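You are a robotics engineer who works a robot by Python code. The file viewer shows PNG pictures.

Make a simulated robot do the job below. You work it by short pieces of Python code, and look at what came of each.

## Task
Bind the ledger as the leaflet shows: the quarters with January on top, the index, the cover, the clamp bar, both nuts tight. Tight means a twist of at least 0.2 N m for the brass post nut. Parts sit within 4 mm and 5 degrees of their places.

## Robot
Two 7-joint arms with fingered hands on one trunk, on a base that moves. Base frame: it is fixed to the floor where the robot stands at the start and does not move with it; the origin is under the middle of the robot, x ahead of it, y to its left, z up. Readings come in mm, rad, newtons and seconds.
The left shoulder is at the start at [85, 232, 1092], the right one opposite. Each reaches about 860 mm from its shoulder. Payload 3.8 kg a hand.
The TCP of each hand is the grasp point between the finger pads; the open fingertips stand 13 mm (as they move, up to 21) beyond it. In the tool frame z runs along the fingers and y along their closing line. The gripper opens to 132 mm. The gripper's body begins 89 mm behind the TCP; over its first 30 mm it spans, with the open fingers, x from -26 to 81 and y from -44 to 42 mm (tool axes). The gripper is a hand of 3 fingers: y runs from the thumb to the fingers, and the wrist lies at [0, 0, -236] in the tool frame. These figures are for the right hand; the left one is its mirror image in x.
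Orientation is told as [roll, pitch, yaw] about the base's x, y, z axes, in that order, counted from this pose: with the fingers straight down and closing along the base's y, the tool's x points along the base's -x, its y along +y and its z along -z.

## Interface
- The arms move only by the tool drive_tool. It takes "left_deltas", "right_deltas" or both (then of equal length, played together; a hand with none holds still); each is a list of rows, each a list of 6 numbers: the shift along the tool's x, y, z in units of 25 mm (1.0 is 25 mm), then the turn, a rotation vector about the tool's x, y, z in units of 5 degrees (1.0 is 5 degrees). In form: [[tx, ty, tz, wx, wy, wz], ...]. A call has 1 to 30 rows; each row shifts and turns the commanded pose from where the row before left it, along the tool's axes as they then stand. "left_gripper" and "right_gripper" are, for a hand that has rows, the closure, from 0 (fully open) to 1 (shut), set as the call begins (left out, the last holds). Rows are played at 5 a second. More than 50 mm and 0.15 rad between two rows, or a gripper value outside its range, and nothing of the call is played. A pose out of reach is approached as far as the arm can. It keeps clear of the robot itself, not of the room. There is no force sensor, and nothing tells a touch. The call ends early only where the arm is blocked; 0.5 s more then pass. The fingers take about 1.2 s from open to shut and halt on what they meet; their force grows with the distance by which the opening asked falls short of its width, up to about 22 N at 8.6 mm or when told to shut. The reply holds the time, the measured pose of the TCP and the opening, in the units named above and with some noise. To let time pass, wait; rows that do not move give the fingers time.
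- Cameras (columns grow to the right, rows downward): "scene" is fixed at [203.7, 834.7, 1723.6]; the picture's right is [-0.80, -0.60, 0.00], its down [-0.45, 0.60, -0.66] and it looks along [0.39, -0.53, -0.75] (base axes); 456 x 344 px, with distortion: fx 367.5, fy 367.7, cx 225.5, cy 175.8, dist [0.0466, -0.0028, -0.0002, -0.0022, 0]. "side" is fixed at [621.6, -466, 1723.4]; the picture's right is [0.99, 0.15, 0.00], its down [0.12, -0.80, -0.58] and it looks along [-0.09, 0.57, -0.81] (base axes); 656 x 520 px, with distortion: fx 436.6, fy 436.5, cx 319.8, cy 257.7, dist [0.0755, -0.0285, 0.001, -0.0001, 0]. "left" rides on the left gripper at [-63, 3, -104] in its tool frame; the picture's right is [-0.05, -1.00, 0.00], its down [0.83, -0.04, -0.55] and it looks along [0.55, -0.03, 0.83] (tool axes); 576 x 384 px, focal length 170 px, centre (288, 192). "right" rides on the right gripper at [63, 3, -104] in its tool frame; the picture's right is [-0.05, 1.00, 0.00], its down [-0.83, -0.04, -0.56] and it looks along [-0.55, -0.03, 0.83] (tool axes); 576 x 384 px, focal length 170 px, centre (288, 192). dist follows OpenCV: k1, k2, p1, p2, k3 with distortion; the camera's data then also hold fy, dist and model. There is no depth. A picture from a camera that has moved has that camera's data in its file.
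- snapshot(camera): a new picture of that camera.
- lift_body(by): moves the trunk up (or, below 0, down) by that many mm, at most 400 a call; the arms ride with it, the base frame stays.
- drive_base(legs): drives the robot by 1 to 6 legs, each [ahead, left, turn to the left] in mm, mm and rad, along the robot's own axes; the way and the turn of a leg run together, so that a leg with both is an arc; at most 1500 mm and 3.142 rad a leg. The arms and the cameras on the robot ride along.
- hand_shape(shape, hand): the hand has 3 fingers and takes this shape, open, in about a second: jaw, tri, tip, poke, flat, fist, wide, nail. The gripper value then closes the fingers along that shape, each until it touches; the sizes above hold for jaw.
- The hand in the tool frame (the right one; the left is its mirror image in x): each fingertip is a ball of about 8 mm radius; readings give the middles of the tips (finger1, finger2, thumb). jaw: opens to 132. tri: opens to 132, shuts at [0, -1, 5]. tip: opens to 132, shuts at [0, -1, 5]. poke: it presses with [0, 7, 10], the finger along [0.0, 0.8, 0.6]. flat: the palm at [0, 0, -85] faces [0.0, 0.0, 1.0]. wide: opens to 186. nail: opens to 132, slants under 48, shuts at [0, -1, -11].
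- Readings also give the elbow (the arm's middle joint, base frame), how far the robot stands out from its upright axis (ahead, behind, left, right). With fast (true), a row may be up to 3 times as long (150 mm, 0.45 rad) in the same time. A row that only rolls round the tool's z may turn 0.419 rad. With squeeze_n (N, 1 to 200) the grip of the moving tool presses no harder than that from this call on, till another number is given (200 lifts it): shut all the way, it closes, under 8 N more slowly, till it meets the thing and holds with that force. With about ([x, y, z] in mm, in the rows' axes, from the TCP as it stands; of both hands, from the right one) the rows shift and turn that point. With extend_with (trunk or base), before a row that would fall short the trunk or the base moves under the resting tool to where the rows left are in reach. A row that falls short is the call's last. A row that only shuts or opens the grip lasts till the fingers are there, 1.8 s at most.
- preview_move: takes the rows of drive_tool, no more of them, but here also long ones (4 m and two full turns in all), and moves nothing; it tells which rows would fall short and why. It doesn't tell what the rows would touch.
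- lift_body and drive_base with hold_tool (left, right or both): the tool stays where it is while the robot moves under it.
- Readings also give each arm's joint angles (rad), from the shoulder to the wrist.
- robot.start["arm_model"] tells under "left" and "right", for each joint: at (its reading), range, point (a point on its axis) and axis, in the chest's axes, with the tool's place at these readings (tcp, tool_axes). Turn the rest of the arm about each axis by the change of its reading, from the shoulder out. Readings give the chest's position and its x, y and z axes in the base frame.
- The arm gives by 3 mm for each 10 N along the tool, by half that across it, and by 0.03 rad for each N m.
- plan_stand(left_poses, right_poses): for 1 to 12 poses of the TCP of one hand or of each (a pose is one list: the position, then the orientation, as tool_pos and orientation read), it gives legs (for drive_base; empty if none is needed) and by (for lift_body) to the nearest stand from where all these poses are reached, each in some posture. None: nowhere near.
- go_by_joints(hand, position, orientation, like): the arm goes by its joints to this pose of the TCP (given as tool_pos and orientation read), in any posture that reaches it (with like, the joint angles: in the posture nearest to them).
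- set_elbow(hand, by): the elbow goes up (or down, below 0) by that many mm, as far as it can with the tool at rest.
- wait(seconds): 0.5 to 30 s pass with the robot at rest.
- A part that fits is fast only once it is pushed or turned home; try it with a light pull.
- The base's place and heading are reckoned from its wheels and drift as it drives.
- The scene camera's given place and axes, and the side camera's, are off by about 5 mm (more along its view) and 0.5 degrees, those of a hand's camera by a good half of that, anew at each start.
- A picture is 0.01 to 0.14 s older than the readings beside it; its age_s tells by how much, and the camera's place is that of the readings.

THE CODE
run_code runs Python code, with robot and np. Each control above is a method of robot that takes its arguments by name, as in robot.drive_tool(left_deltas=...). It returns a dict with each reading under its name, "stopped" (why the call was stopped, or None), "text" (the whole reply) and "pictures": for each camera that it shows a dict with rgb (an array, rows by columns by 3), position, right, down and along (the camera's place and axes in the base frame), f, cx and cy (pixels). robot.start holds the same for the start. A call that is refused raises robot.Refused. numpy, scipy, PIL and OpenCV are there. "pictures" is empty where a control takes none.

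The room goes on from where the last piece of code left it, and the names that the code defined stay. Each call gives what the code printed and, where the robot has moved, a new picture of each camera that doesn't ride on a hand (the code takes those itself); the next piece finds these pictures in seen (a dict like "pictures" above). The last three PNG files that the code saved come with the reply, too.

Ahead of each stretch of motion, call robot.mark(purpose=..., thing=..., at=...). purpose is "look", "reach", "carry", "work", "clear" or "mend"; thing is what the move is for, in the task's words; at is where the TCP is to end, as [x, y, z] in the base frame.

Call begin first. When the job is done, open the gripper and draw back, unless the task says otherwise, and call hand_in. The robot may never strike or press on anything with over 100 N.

Request:
begin()

```text
The code runs in /workdir/runs/start0.
time_s: 0.0
left_tool_pos: [278.5, 246.9, 1145.6]
left_orientation: [-0.002, 0.002, -0.001]
left_opening: 131.9
left_shape: jaw
left_fingertips: [[-12.0, 74.0, 4.6], [11.8, 74.4, 4.6], [-0.4, -74.5, 3.6]]
left_joint angles: [2.573, 1.627, -1.075, 2.147, -0.651, 2.011, -0.213]
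left_elbow: [203.6, 496.6, 1235.7]
right_tool_pos: [368.9, -39.4, 1055.4]
right_orientation: [0.001, -0.001, -0.003]
right_opening: 132.0
right_shape: jaw
right_fingertips: [[12.4, 74.3, 5.4], [-12.9, 74.0, 4.5], [0.6, -75.0, 3.2]]
right_joint angles: [2.161, 0.81, -0.862, 1.939, 1.99, -1.957, 0.176]
right_elbow: [390.4, -313.9, 1169.6]
trunk travel left (down, up): [-375.0, 107.0]
robot x, y, heading: [0.6, -0.8, -0.001]
stands out: [457.0, 280.0, 564.0, 379.0]
chest position: [40.2, -0.0, 1074.0]
chest axes: [[0.8929, 0.0, -0.4503], [0.0, 1.0, 0.0], [0.4503, 0.0, 0.8929]]
at 0 s; pictures: scene, side
```

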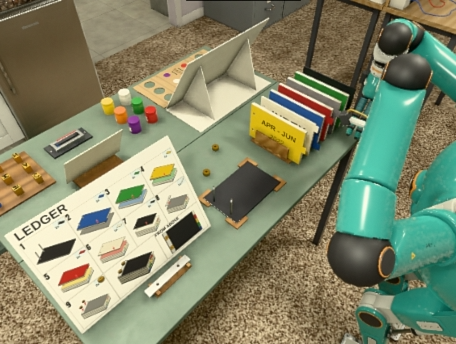

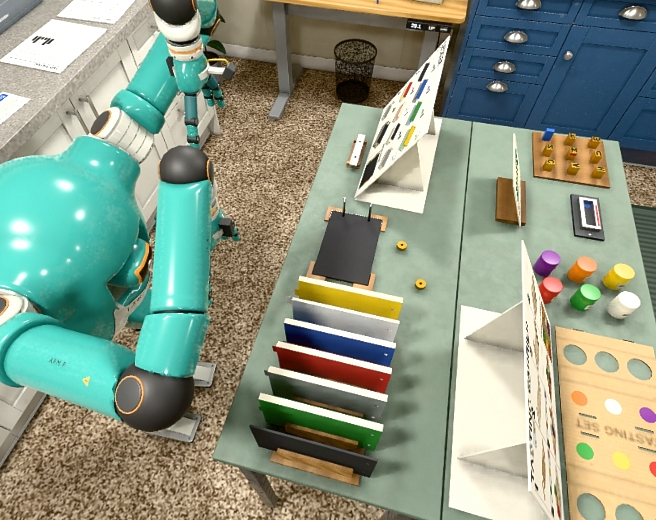

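```python
import cv2, json
from PIL import Image
print(robot.start.keys())
for k,v in robot.start['pictures'].items():
    print(k,{a:(b if a!='rgb' else b.shape) for a,b in v.items()})
print(robot.start['arm_model'])
def crop(p,box,s,fn):
    im=Image.fromarray(np.asarray(p['rgb'] if isinstance(p,dict) else p).astype(np.uint8)).crop(box)
    im=im.resize((int(im.width*s),int(im.height*s)),Image.LANCZOS); im.save(fn)
P=robot.start['pictures']
crop(P['scene'],(0,120,230,344),5,'a.png')
crop(P['scene'],(180,50,380,250),5,'b.png')
crop(P['side'],(230,170,450,500),4,'c.png')
```

```text
dict_keys(['stopped', 'text', 'time_s', 'left_tool_pos', 'left_orientation', 'left_opening', 'left_shape', 'left_fingertips', 'left_joint angles', 'left_elbow', 'right_tool_pos', 'right_orientation', 'right_opening', 'right_shape', 'right_fingertips', 'right_joint angles', 'right_elbow', 'trunk travel left (down, up)', 'robot x, y, heading', 'stands out', 'chest position', 'chest axes', 'pictures', 'arm_model'])
scene {'position': array([ 203.7,  834.7, 1723.6]), 'right': array([-0.8021, -0.5972,  0.    ]), 'down': array([-0.4502,  0.6047, -0.657 ]), 'along': array([ 0.3924, -0.527 , -0.7539]), 'f': 367.5, 'cx': 225.5, 'cy': 175.8, 'fy': 367.7, 'dist': array([ 0.0466, -0.0028, -0.0002, -0.0022,  0.    ]), 'model': 'radial', 'age_s': 0.077, 'rgb': (344, 456, 3)}
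right {'position': array([ 307.8,  -36.3, 1159.7]), 'right': array([ 5.310e-02,  9.986e-01, -5.000e-04]), 'down': array([ 0.8312, -0.0439,  0.5542]), 'along': array([ 0.5535, -0.0298, -0.8324]), 'f': 170.4, 'cx': 288.0, 'cy': 192.0, 'age_s': 0.067, 'rgb': (384, 576, 3)}
left {'position': array([ 339.8,  251.5, 1249.8]), 'right': array([ 5.380e-02, -9.985e-01,  2.000e-04]), 'down': array([-0.8309, -0.0447,  0.5547]), 'along': array([-0.5538, -0.03  , -0.8321]), 'f': 170.4, 'cx': 288.0, 'cy': 192.0, 'age_s': 0.063, 'rgb': (384, 576, 3)}
side {'position': array([ 621.6, -466. , 1723.4]), 'right': array([0.9882, 0.1529, 0.    ]), 'down': array([ 0.1244, -0.804 , -0.5815]), 'along': array([-0.0889,  0.5747, -0.8135]), 'f': 436.6, 'cx': 319.8, 'cy': 257.7, 'fy': 436.5, 'dist': array([ 0.0755, -0.0285,  0.001 , -0.0001,  0.    ]), 'model': 'radial', 'age_s': 0.088, 'rgb': (520, 656, 3)}
{'left': {'at': [2.57262, 1.62734, -1.07512, 2.1471, -0.65153, 2.00992, -0.21276], 'range': [[-1.15192, 2.96706], [-0.40143, 2.56563], [-2.56563, 2.56563], [0.03491, 2.51327], [-2.86234, 2.86234], [-2.00713, 2.00713], [-3.00197, 3.00197]], 'point': [[20.0, 173.9, 0.0], [31.0, 231.8, 35.9], [43.6, 315.7, 82.4], [74.6, 496.9, 216.6], [76.8, 426.3, 287.0], [72.5, 247.4, 381.5], [97.3, 247.3, 332.4]], 'axis': [[0.0, -0.9553, -0.2955], [-0.8424, -0.1592, 0.5148], [-0.1298, -0.8672, -0.4807], [0.9898, -0.0843, -0.1152], [0.021, 0.8841, -0.4669], [0.8726, 0.2118, 0.4401], [-0.4506, 0.0013, 0.8927]], 'slides': [False, False, False, False, False, False, False], 'tcp': [179.0, 247.1, 170.5], 'tool_axes': [[-0.8927, -0.0007, -0.4506], [0.0, 1.0, -0.0014], [0.4506, -0.0013, -0.8927]]}, 'right': {'at': [2.16124, 0.80913, -0.86149, 1.93941, 1.99037, -1.95599, 0.17575], 'range': [[-1.15192, 2.96706], [-0.40143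, 2.56563], [-2.56563, 2.56563], [0.03491, 2.51327], [-2.86234, 2.86234], [-2.00713, 2.00713], [-3.00197, 3.00197]], 'point': [[20.0, -173.9, 0.0], [36.9, -233.5, 30.3], [107.1, -264.7, 89.2], [269.1, -312.1, 241.8], [258.8, -225.0, 289.3], [195.4, -40.4, 342.6], [220.2, -40.3, 293.5]], 'axis': [[0.0, -0.9553, 0.2955], [0.5568, -0.2455, -0.7936], [0.7253, -0.322, 0.6085], [-0.6862, -0.4092, 0.6014], [-0.3129, 0.9124, 0.2638], [0.8793, 0.1733, 0.4437], [0.4504, 0.0007, -0.8928]], 'slides': [False, False, False, False, False, False, False], 'tcp': [301.9, -40.2, 131.6], 'tool_axes': [[-0.8928, 0.0016, -0.4504], [0.0011, 1.0, 0.0014], [0.4504, 0.0007, -0.8928]]}}
at 0 s; pictures: a.png, b.png, c.png
```

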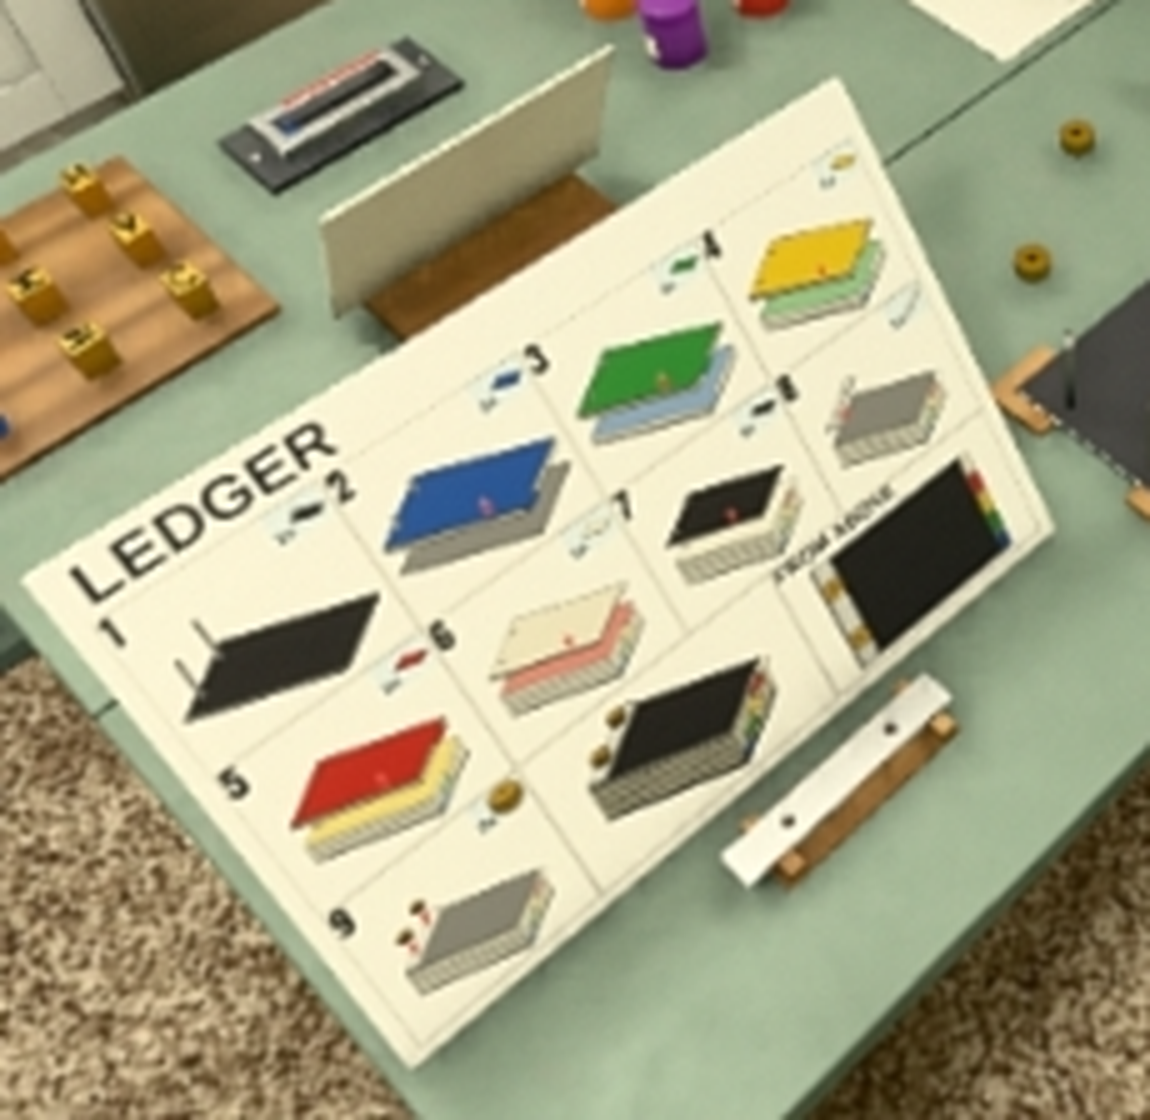

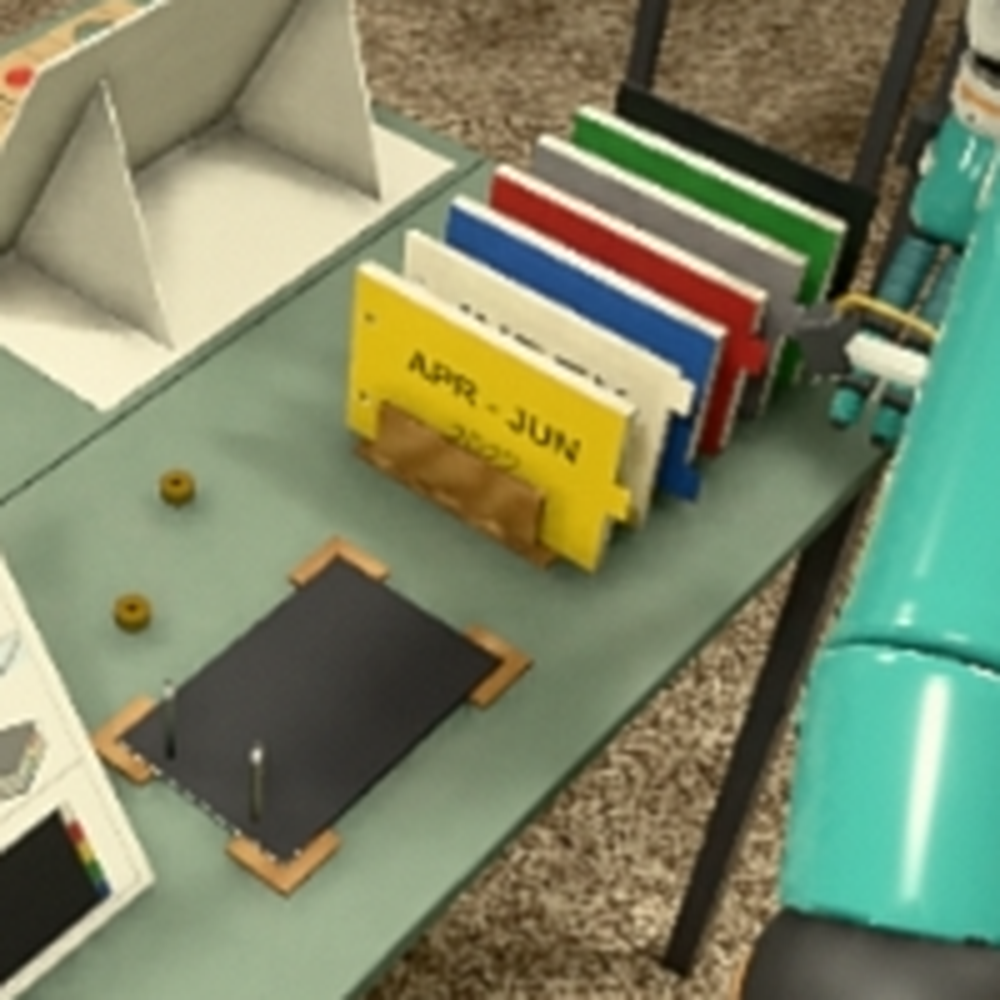

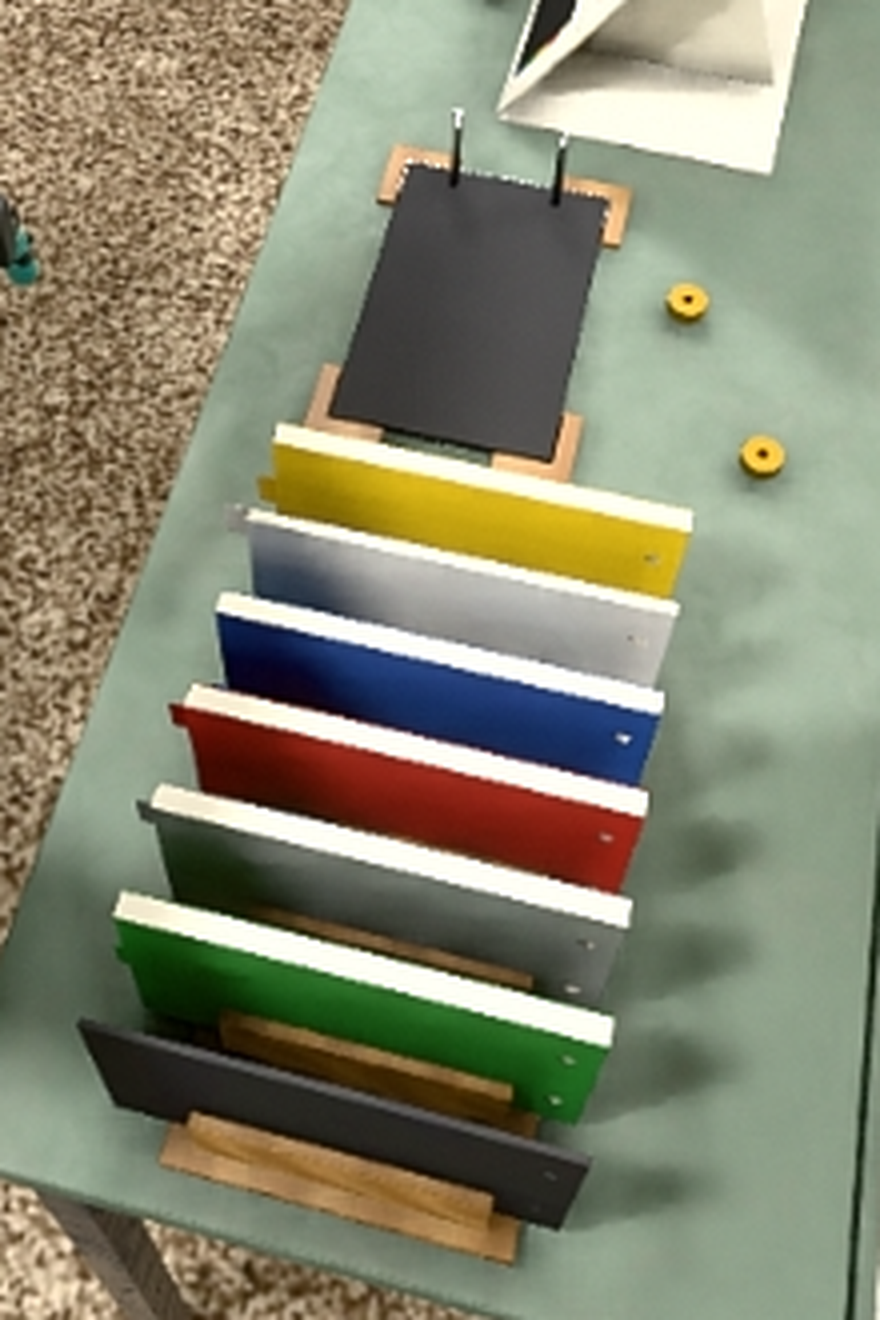

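```python
def snap(c,n=1):
    ps=[robot.snapshot(camera=c)['pictures'][c] for _ in range(n)]
    p=dict(ps[-1]); p['rgb']=np.mean([q['rgb'].astype(float) for q in ps],0)
    for k in ['position','right','down','along']: p[k]=np.mean([q[k] for q in ps],0)
    return p
S0=snap('scene',6); D0=snap('side',6); L0=snap('left',2); R0=snap('right',2)
crop(L0,(0,0,576,384),2,'a.png');crop(R0,(0,0,576,384),2,'b.png')
crop(D0,(300,90,460,310),6,'c.png')
```

```text
at 0 s; pictures: a.png, b.png, c.png
```

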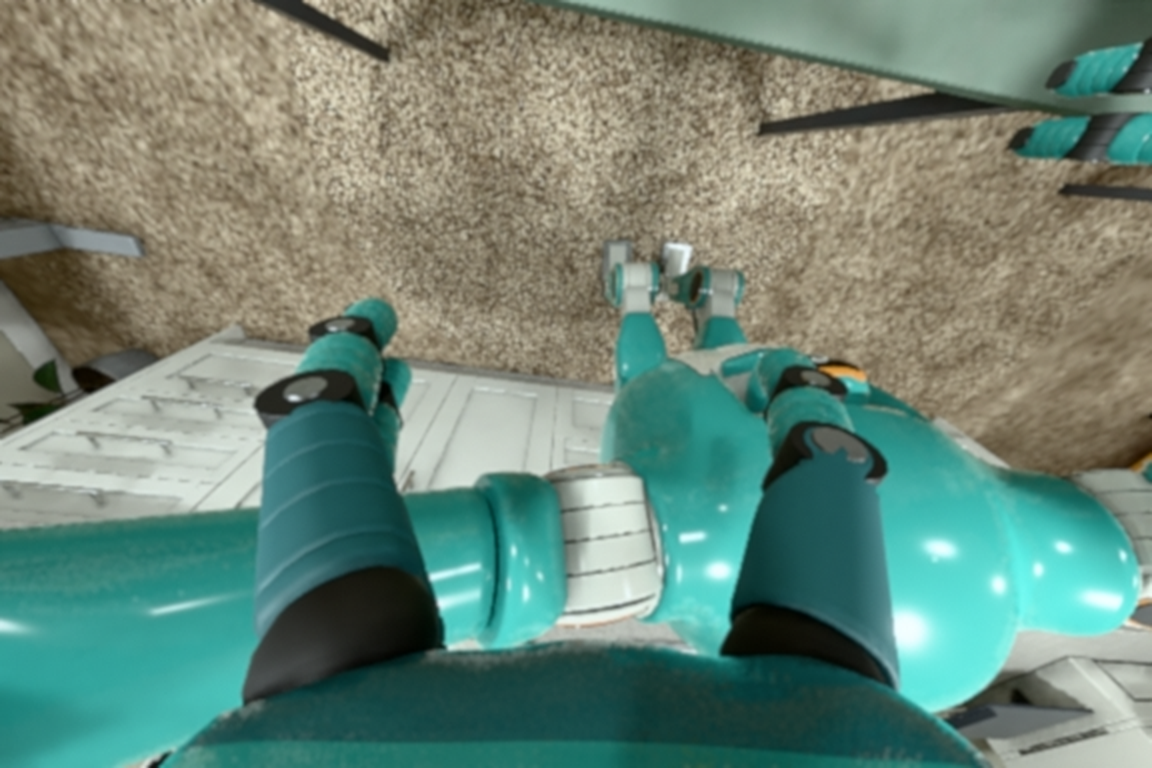

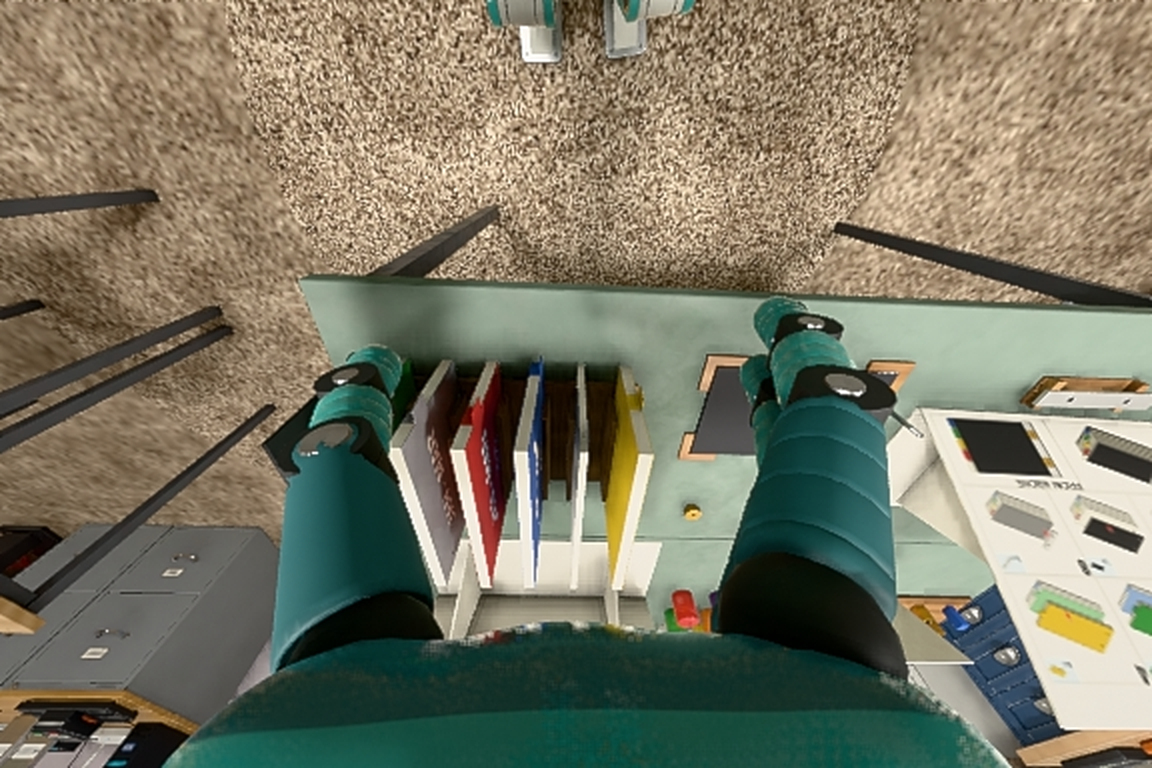

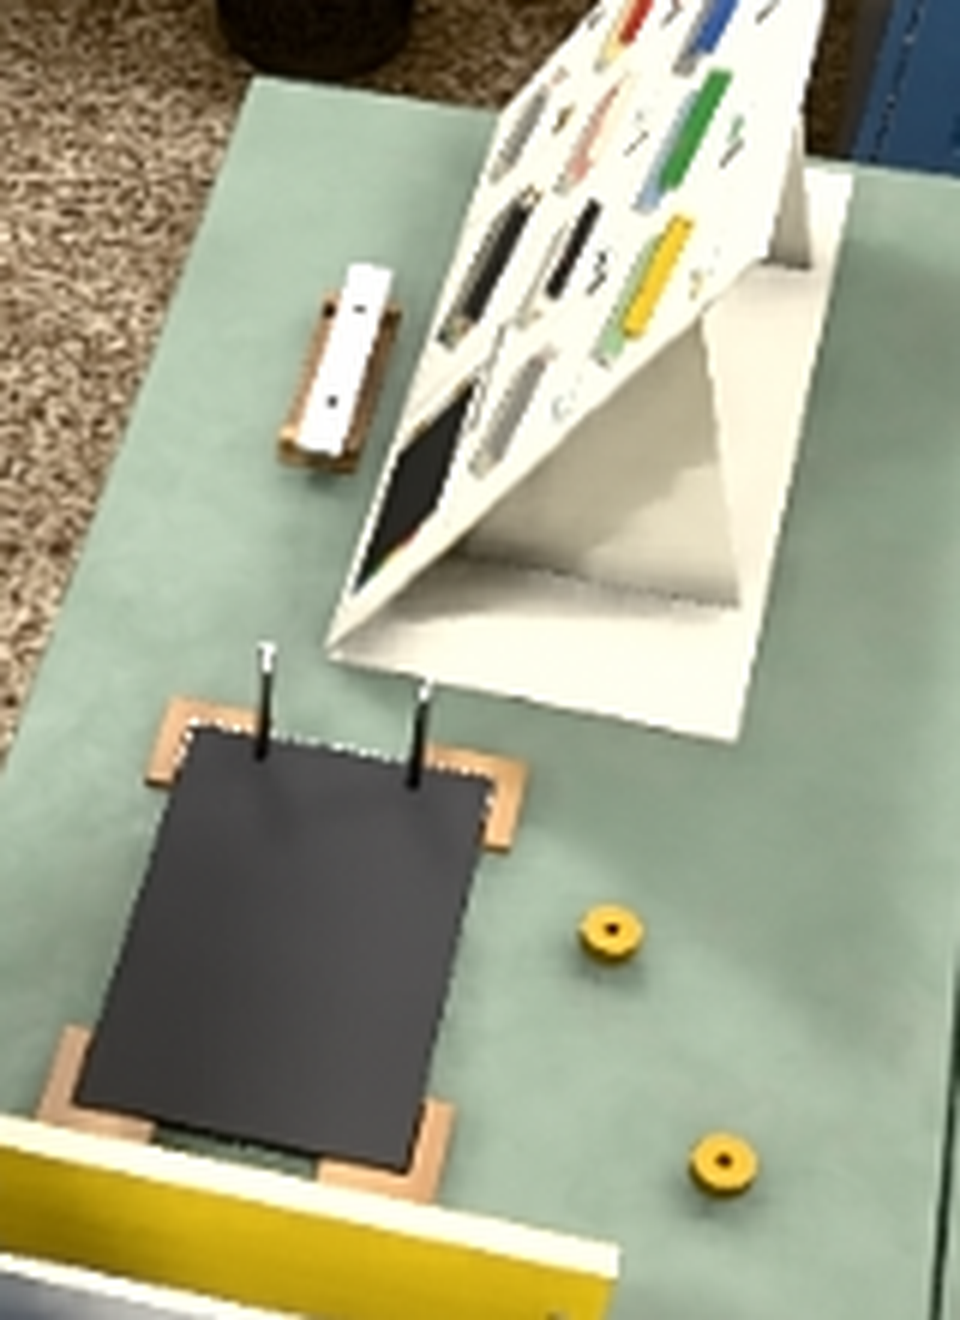

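```python
from PIL import ImageDraw
from scipy.spatial.transform import Rotation as Rot
from scipy.optimize import least_squares
def Kmat(p): return np.array([[p['f'],0,p['cx']],[0,p.get('fy',p['f']),p['cy']],[0,0,1.]])
def Rc(p):
    M=np.array([p['right'],p['down'],p['along']],float).T
    u,s,vt=np.linalg.svd(M); return u@vt
def dist(p): return np.array(p.get('dist',np.zeros(5)),float)
def ray(p,uv):
    n=cv2.undistortPoints(np.array([[uv]],float),Kmat(p),dist(p))[0,0]
    d=Rc(p)@np.array([n[0],n[1],1]); return np.array(p['position'],float),d/np.linalg.norm(d)
def proj(p,X):
    X=np.atleast_2d(np.array(X,float)); c=(X-np.array(p['position']))@Rc(p)
    return cv2.projectPoints(c,np.zeros(3),np.zeros(3),Kmat(p),dist(p))[0][:,0]
def tri(*obs):
    A=np.zeros((3,3));b=np.zeros(3)
    for p,uv in obs:
        o,d=ray(p,uv);M=np.eye(3)-np.outer(d,d);A+=M;b+=M@o
    X=np.linalg.solve(A,b)
    return X,[float(np.linalg.norm(np.cross(X-ray(p,uv)[0],ray(p,uv)[1]))) for p,uv in obs]
def onplane(p,uv,val,ax=2):
    o,d=ray(p,uv);return o+d*(val-o[ax])/d[ax]
def gcrop(p,box,s,fn,pts=None,step=10,lines=None,gamma=1.0):
    a=np.clip(np.asarray(p['rgb'],float),0,255)
    a=255*(a/255)**gamma
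    im=Image.fromarray(a.astype(np.uint8)).crop(box)
    im=im.resize((int(im.width*s),int(im.height*s)),Image.BICUBIC); d=ImageDraw.Draw(im)
    for x in range((box[0]//step+1)*step,box[2],step):
        X=(x+.5-box[0])*s; d.line([X,0,X,8],fill=(255,0,255)); d.text((X-8,9),str(x),fill=(255,0,255))
    for y in range((box[1]//step+1)*step,box[3],step):
        Y=(y+.5-box[1])*s; d.line([0,Y,8,Y],fill=(255,0,255)); d.text((10,Y-5),str(y),fill=(255,0,255))
    f=lambda q:((q[0]+.5-box[0])*s,(q[1]+.5-box[1])*s)
    if pts is not None:
        for q in pts:
            X,Y=f(q); d.line([X-4,Y,X+4,Y],fill=(255,0,0)); d.line([X,Y-4,X,Y+4],fill=(255,0,0))
    if lines is not None:
        for L in lines: d.line([f(q) for q in L],fill=(0,255,255))
    im.save(fn)
def cp(box,s,X,Y): return (box[0]+X/s-.5, box[1]+Y/s-.5)
np.set_printoptions(precision=1,suppress=True,linewidth=150)
gcrop(S0,(190,130,300,240),10,'a.png')
gcrop(S0,(240,60,360,180),9,'b.png')
gcrop(D0,(240,265,420,490),5,'c.png')
```

```text
at 0 s; pictures: a.png, b.png, c.png
```

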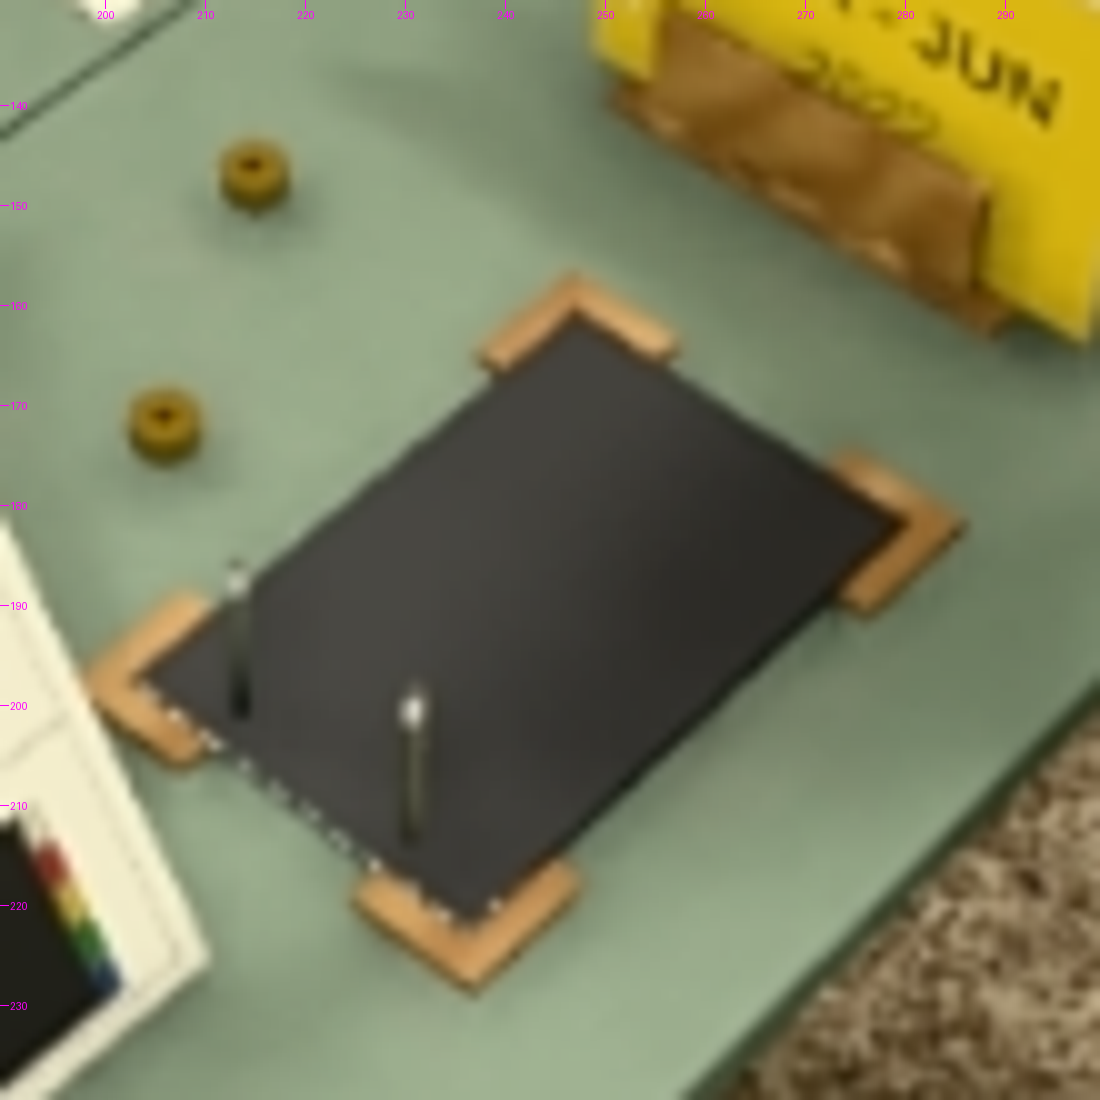

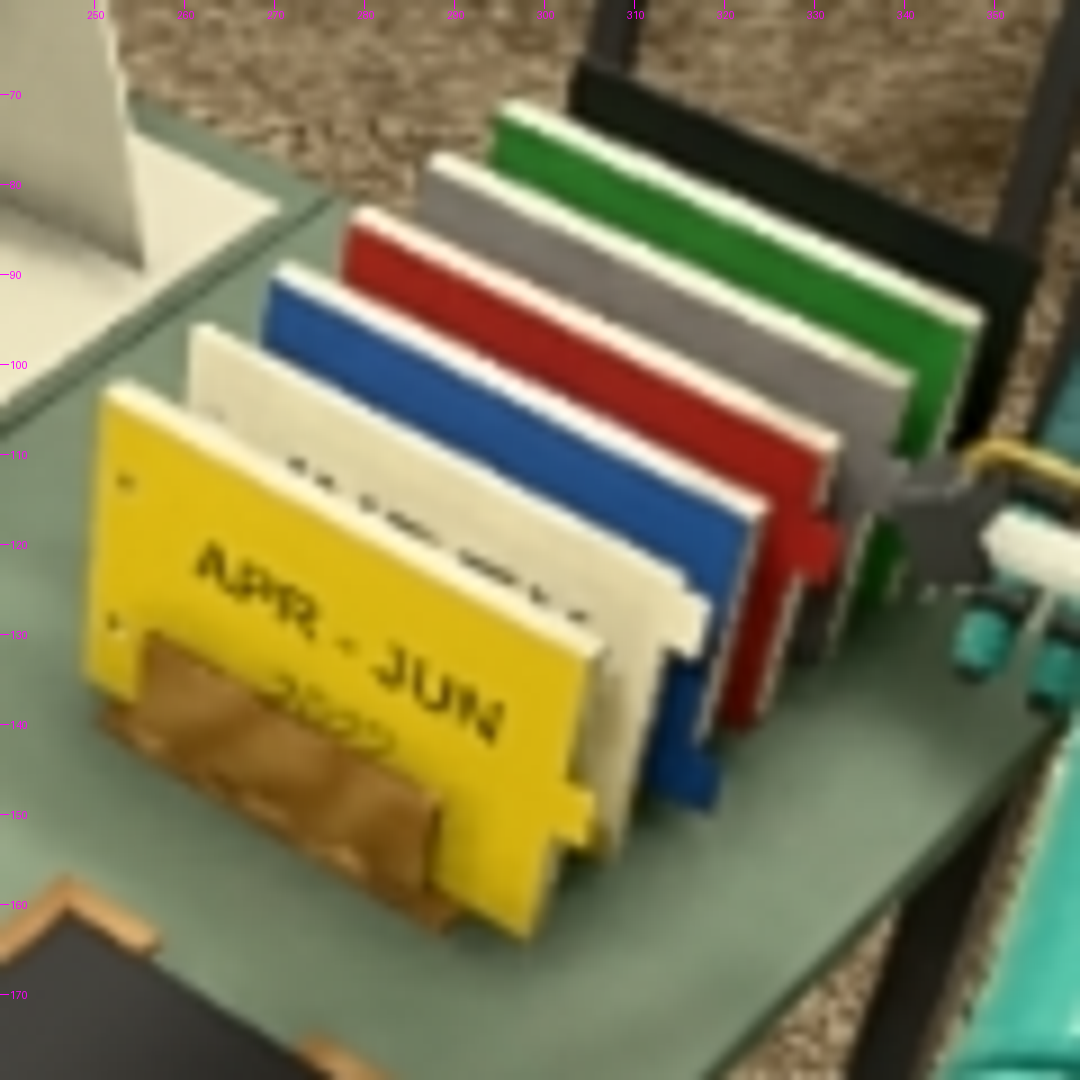

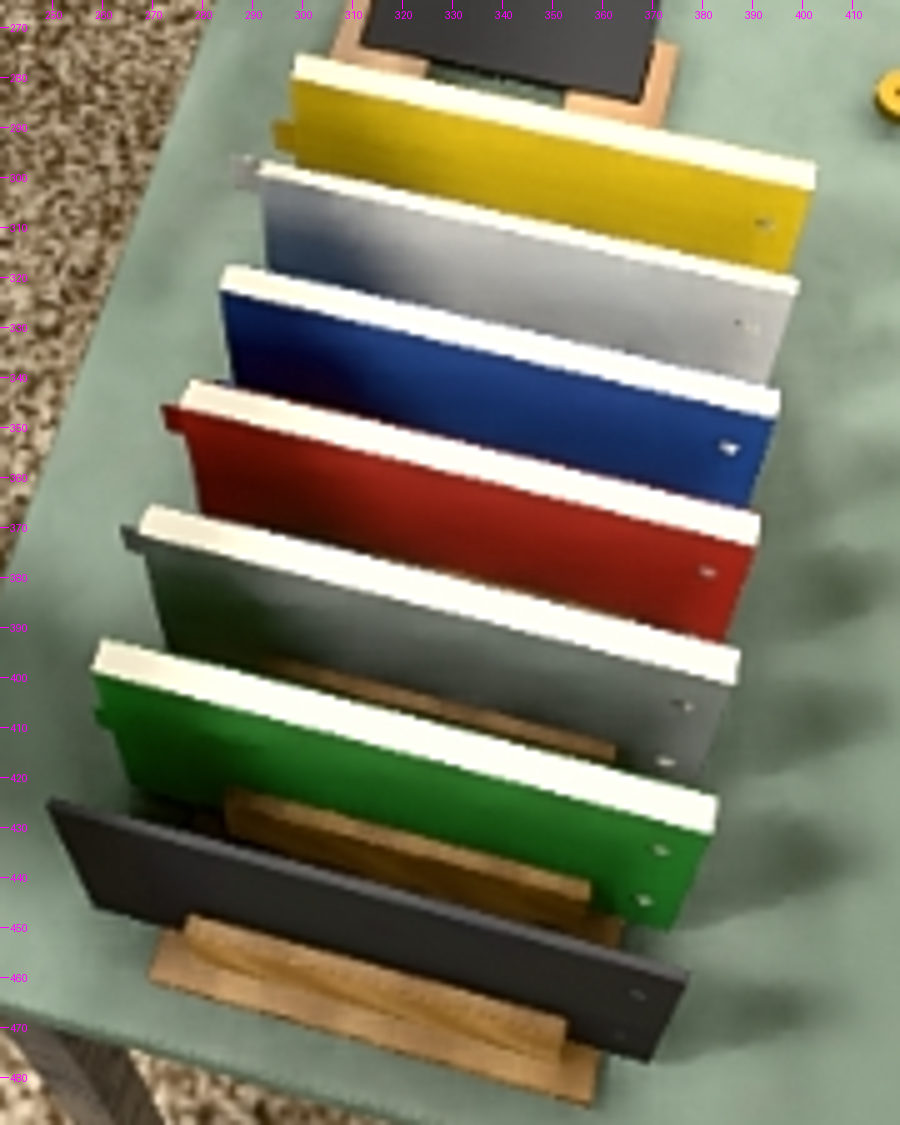

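```python
R0=snap('right',6)
gcrop(D0,(300,185,430,300),9,'a.png')
gcrop(R0,(180,165,360,305),7,'b.png')
gcrop(R0,(330,160,576,280),5,'c.png')
```

```text
at 0 s; pictures: a.png, b.png, c.png
```

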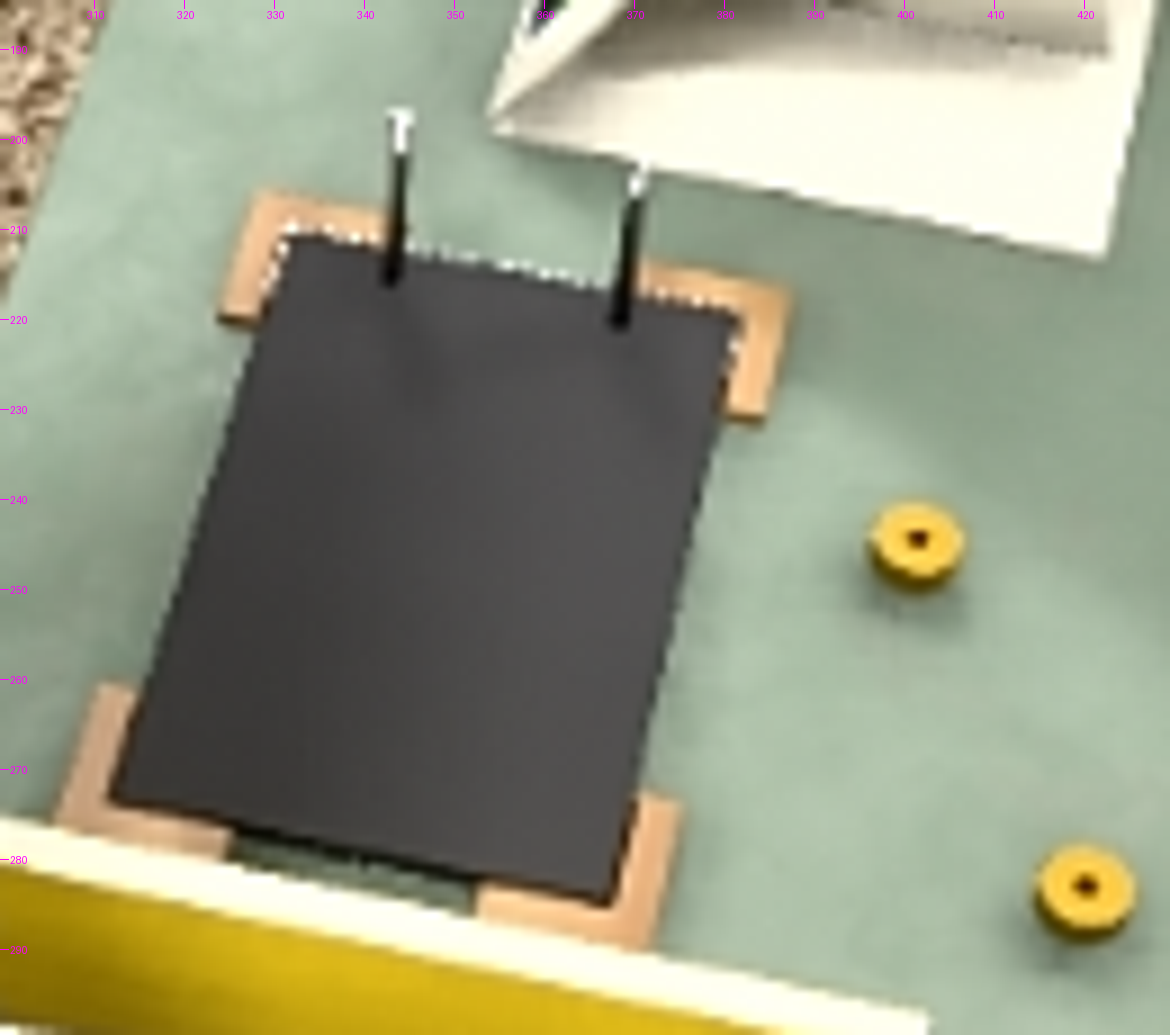

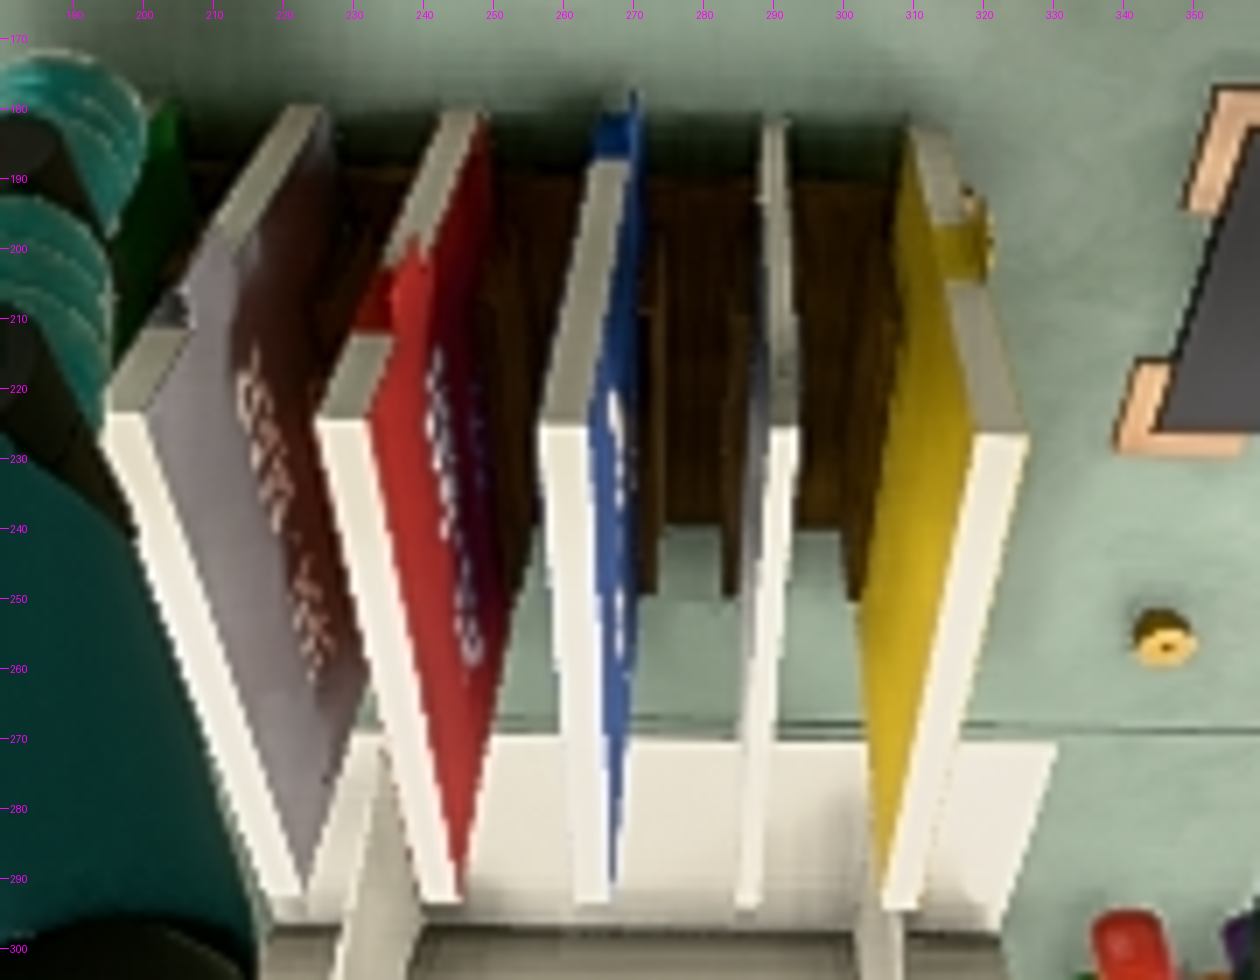

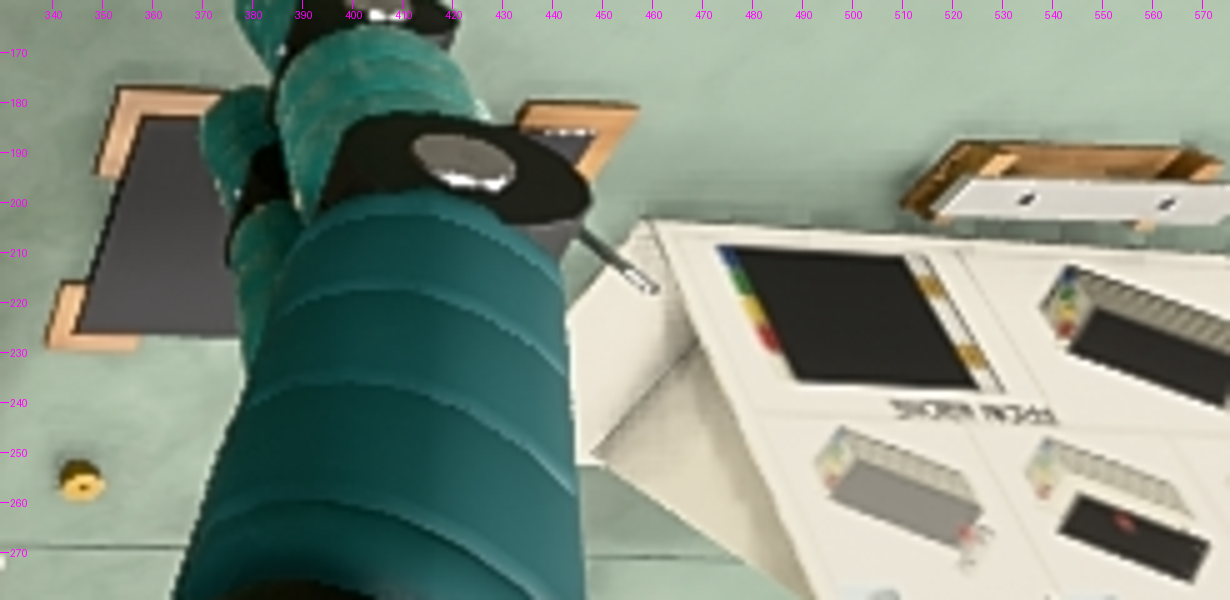

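```python
sa=lambda X,Y:(S0,cp((190,130),10,X,Y)); sb=lambda X,Y:(S0,cp((240,60),9,X,Y))
da=lambda X,Y:(D0,cp((300,185),9,X,Y)); dc=lambda X,Y:(D0,cp((240,265),5,X,Y))
rb=lambda X,Y:(R0,cp((180,165),7,X,Y)); rc=lambda X,Y:(R0,cp((330,160),5,X,Y))
OB={
'board far right':[sa(576,309),da(612,905),rb(1154,431)],
'board near right':[sa(908,521),da(108,798),rc(143,117)],
'board near left':[sa(470,930),da(287,228),rc(598,130)],
'board far left':[sa(130,682),da(745,310)],
'post near base':[sa(410,838),da(391,282)],
'post far base':[sa(240,714),da(620,323)],
'post near tip':[sa(416,690),da(401,110)],
'post far tip':[sa(237,565),da(641,165)],
'nut1':[sa(164,415),da(918,539)],
'nut2':[sa(253,164),da(1086,886),rb(1166,646)],
'yel top far':[sb(117,388),dc(815,175),rb(901,910)],
'yel top near':[sb(598,648),dc(294,67),rb(1001,434)],
'idx top far':[sb(202,328),dc(798,286),rb(747,909)],
'idx top near':[sb(683,576),dc(259,168),rb(785,427)],
'blue top far':[sb(284,268),dc(779,403),rb(592,905)],
'blue top near':[sb(762,509),dc(223,277),rb(564,426)],
'red top far':[sb(361,213),dc(759,529),rb(442,902)],
'red top near':[sb(835,442),dc(186,392),rb(342,420)],
'grey top far':[sb(437,158),dc(738,667),rb(286,898)],
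'grey top near':[sb(909,378),dc(143,519),rb(122,413)],
'green top far':[sb(507,105),dc(716,815),],
'green top near':[sb(980,318),dc(97,654)],
'black top far':[sb(579,60),dc(688,975),],
'black top near':[sb(1036,262),dc(50,803)],
'yel hole up':[sb(125,483),dc(765,221)],
'yel bot near':[sb(527,940),rb(943,130)],
'leaflet corner':[sa(210,958),da(490,125),rc(650,220)],
}
for k,v in OB.items():
    X,e=tri(*v); print(k,X,np.array(e), tri(*v[:2])[0])
```

```text
board far right [652.8 104.3 822.7] [3.1 3.9 4.1] [652.  107.3 824.5]
board near right [514.3 117.5 823.2] [3.5 4.6 4.1] [513.2 120.5 824.6]
board near left [534.4 330.6 823.3] [3.9 5.1 4.2] [533.5 332.7 827.1]
board far left [671.9 321.2 826.4] [2. 2.] [671.9 321.2 826.4]
post near base [567.2 316.6 826.4] [3.2 3.2] [567.2 316.6 826.4]
post far base [636.3 310.7 826.6] [2.8 2.8] [636.3 310.7 826.6]
post near tip [566.2 317.2 900. ] [2.7 2.7] [566.2 317.2 900. ]
post far tip [636.  309.5 896.9] [2.9 2.9] [636.  309.5 896.9]
nut1 [726.3 235.4 835.9] [2.5 2.5] [726.3 235.4 835.9]
nut2 [776.1 122.9 833. ] [3.  4.  4.4] [775.1 126.  835.1]
yel top far [718.2  -8.8 965.7] [2.4 2.2 3.5] [717.7  -6.  965.1]
yel top near [506.1  10.8 964.7] [3.5 3.6 2.8] [505.5  13.2 965.1]
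idx top far [713.5 -58.6 965.6] [2.9 1.8 3.7] [713.1 -56.  964.1]
idx top near [500.4 -38.5 965.4] [3.2 2.8 2.4] [500.1 -36.6 965.4]
blue top far [ 708.4 -108.3  965.7] [2.8 1.7 3.7] [ 708.3 -105.7  964.3]
blue top near [495.7 -87.9 965.8] [3.2 2.4 2.6] [495.2 -86.  964.5]
red top far [ 703.7 -156.9  965.4] [2.9 1.  3.3] [ 703.7 -154.9  963.3]
red top near [ 491.4 -136.8  966. ] [3.3 2.1 2.6] [ 491.1 -135.   964.7]
grey top far [ 699.  -206.7  965. ] [2.8 0.7 3.1] [ 699.2 -205.1  962.7]
grey top near [ 486.5 -186.   965.8] [2.7 2.1 1.8] [ 486.1 -185.2  964.4]
green top far [ 695.2 -254.5  962.1] [0.5 0.5] [ 695.2 -254.5  962.1]
green top near [ 480.9 -234.6  963.9] [1.9 1.9] [ 480.9 -234.6  963.9]
black top far [ 689.4 -303.7  959.7] [0.2 0.2] [ 689.4 -303.7  959.7]
black top near [ 478.2 -283.7  961.5] [3.3 3.3] [ 478.2 -283.7  961.5]
yel hole up [706.8  -5.2 924.9] [4.2 4.2] [706.8  -5.2 924.9]
yel bot near [511.7  13.7 818.8] [1. 1.] [511.7  13.7 818.8]
leaflet corner [590.6 383.2 822.2] [3.2 5.1 4.5] [589.2 385.2 826.1]
at 0 s; pictures: none, as the robot has not moved
```

```python
AM=robot.start['arm_model']
def fk_chest(h,q):
    m=AM[h]; R=np.eye(3); t=np.zeros(3); pts=[];axs=[]
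    for i in range(7):
        a=np.array(m['axis'][i]);a=a/np.linalg.norm(a);p=np.array(m['point'][i])
        pts.append(R@p+t);axs.append(R@a)
        Ri=Rot.from_rotvec(a*(q[i]-m['at'][i])).as_matrix()
        t=t+R@(p-Ri@p);R=R@Ri
    T=np.array(m['tool_axes']).T; u,s,vt=np.linalg.svd(T);T=u@vt
    return R@np.array(m['tcp'])+t,R@T,np.array(pts),np.array(axs)
R00=np.diag([-1.,1,-1])
def ori2R(o): return Rot.from_euler('xyz',o).as_matrix()@R00
def R2ori(R): return Rot.from_matrix(R@R00.T).as_euler('xyz')
st=robot.start
CP=np.array(st['chest position']);CA=np.array(st['chest axes']).T
for h in ['left','right']:
    p,R,pts,axs=fk_chest(h,st[h+'_joint angles'])
    print(CP+CA@p, np.round(CA@R,3).tolist()); print(CP+pts@CA.T)
# table edge, leaflet, bar
for uv in [(341,103),(215,459),(280,283)]: print('edge',onplane(D0,uv,817))
for uv in [(150,138),(288,143),(500,153)]: print('edge R',onplane(R0,uv,817))
print('leaflet top right',tri((S0,cp((0,120),5,837,78)),(D0,(436.5,121))))
gcrop(D0,(330,20,470,215),5,'a.png')
gcrop(S0,(135,245,200,305),14,'b.png')
gcrop(D0,(335,125,380,175),18,'c.png')
```

```text
[ 276.6  247.2 1145.7] [[-1.0, 0.0, 0.0], [0.0, 1.0, -0.0], [-0.0, -0.0, -1.0]]
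[[  58.1  173.9 1065. ]
 [  84.   231.8 1092.1]
 [ 116.3  315.7 1128. ]
 [ 204.4  496.8 1233.9]
 [ 238.   426.2 1295.8]
 [ 276.6  247.3 1382.1]
 [ 276.6  247.3 1327.1]]
[ 369.4  -40.7 1055.5] [[-1.0, 0.003, 0.0], [0.003, 1.0, -0.0], [-0.0, -0.0, -1.0]]
[[  58.1 -173.9 1065. ]
 [  86.8 -233.5 1084.4]
 [ 176.  -264.8 1105.4]
 [ 389.3 -312.4 1168.7]
 [ 401.6 -225.3 1215.7]
 [ 369.3  -40.6 1291.8]
 [ 369.3  -40.6 1236.8]]
edge [495.  820.9 817. ]
edge [ 398.1 -318.8  817. ]
edge [437.9  84.1 817. ]
edge R [ 391.8 -316.8  817. ]
edge R [416.4 -42.2 817. ]
edge R [461.1 400.2 817. ]
leaflet top right (array([ 742.1,  375.3, 1098.3]), [12.473043397674111, 12.473043397673893])
at 0 s; pictures: a.png, b.png, c.png
```

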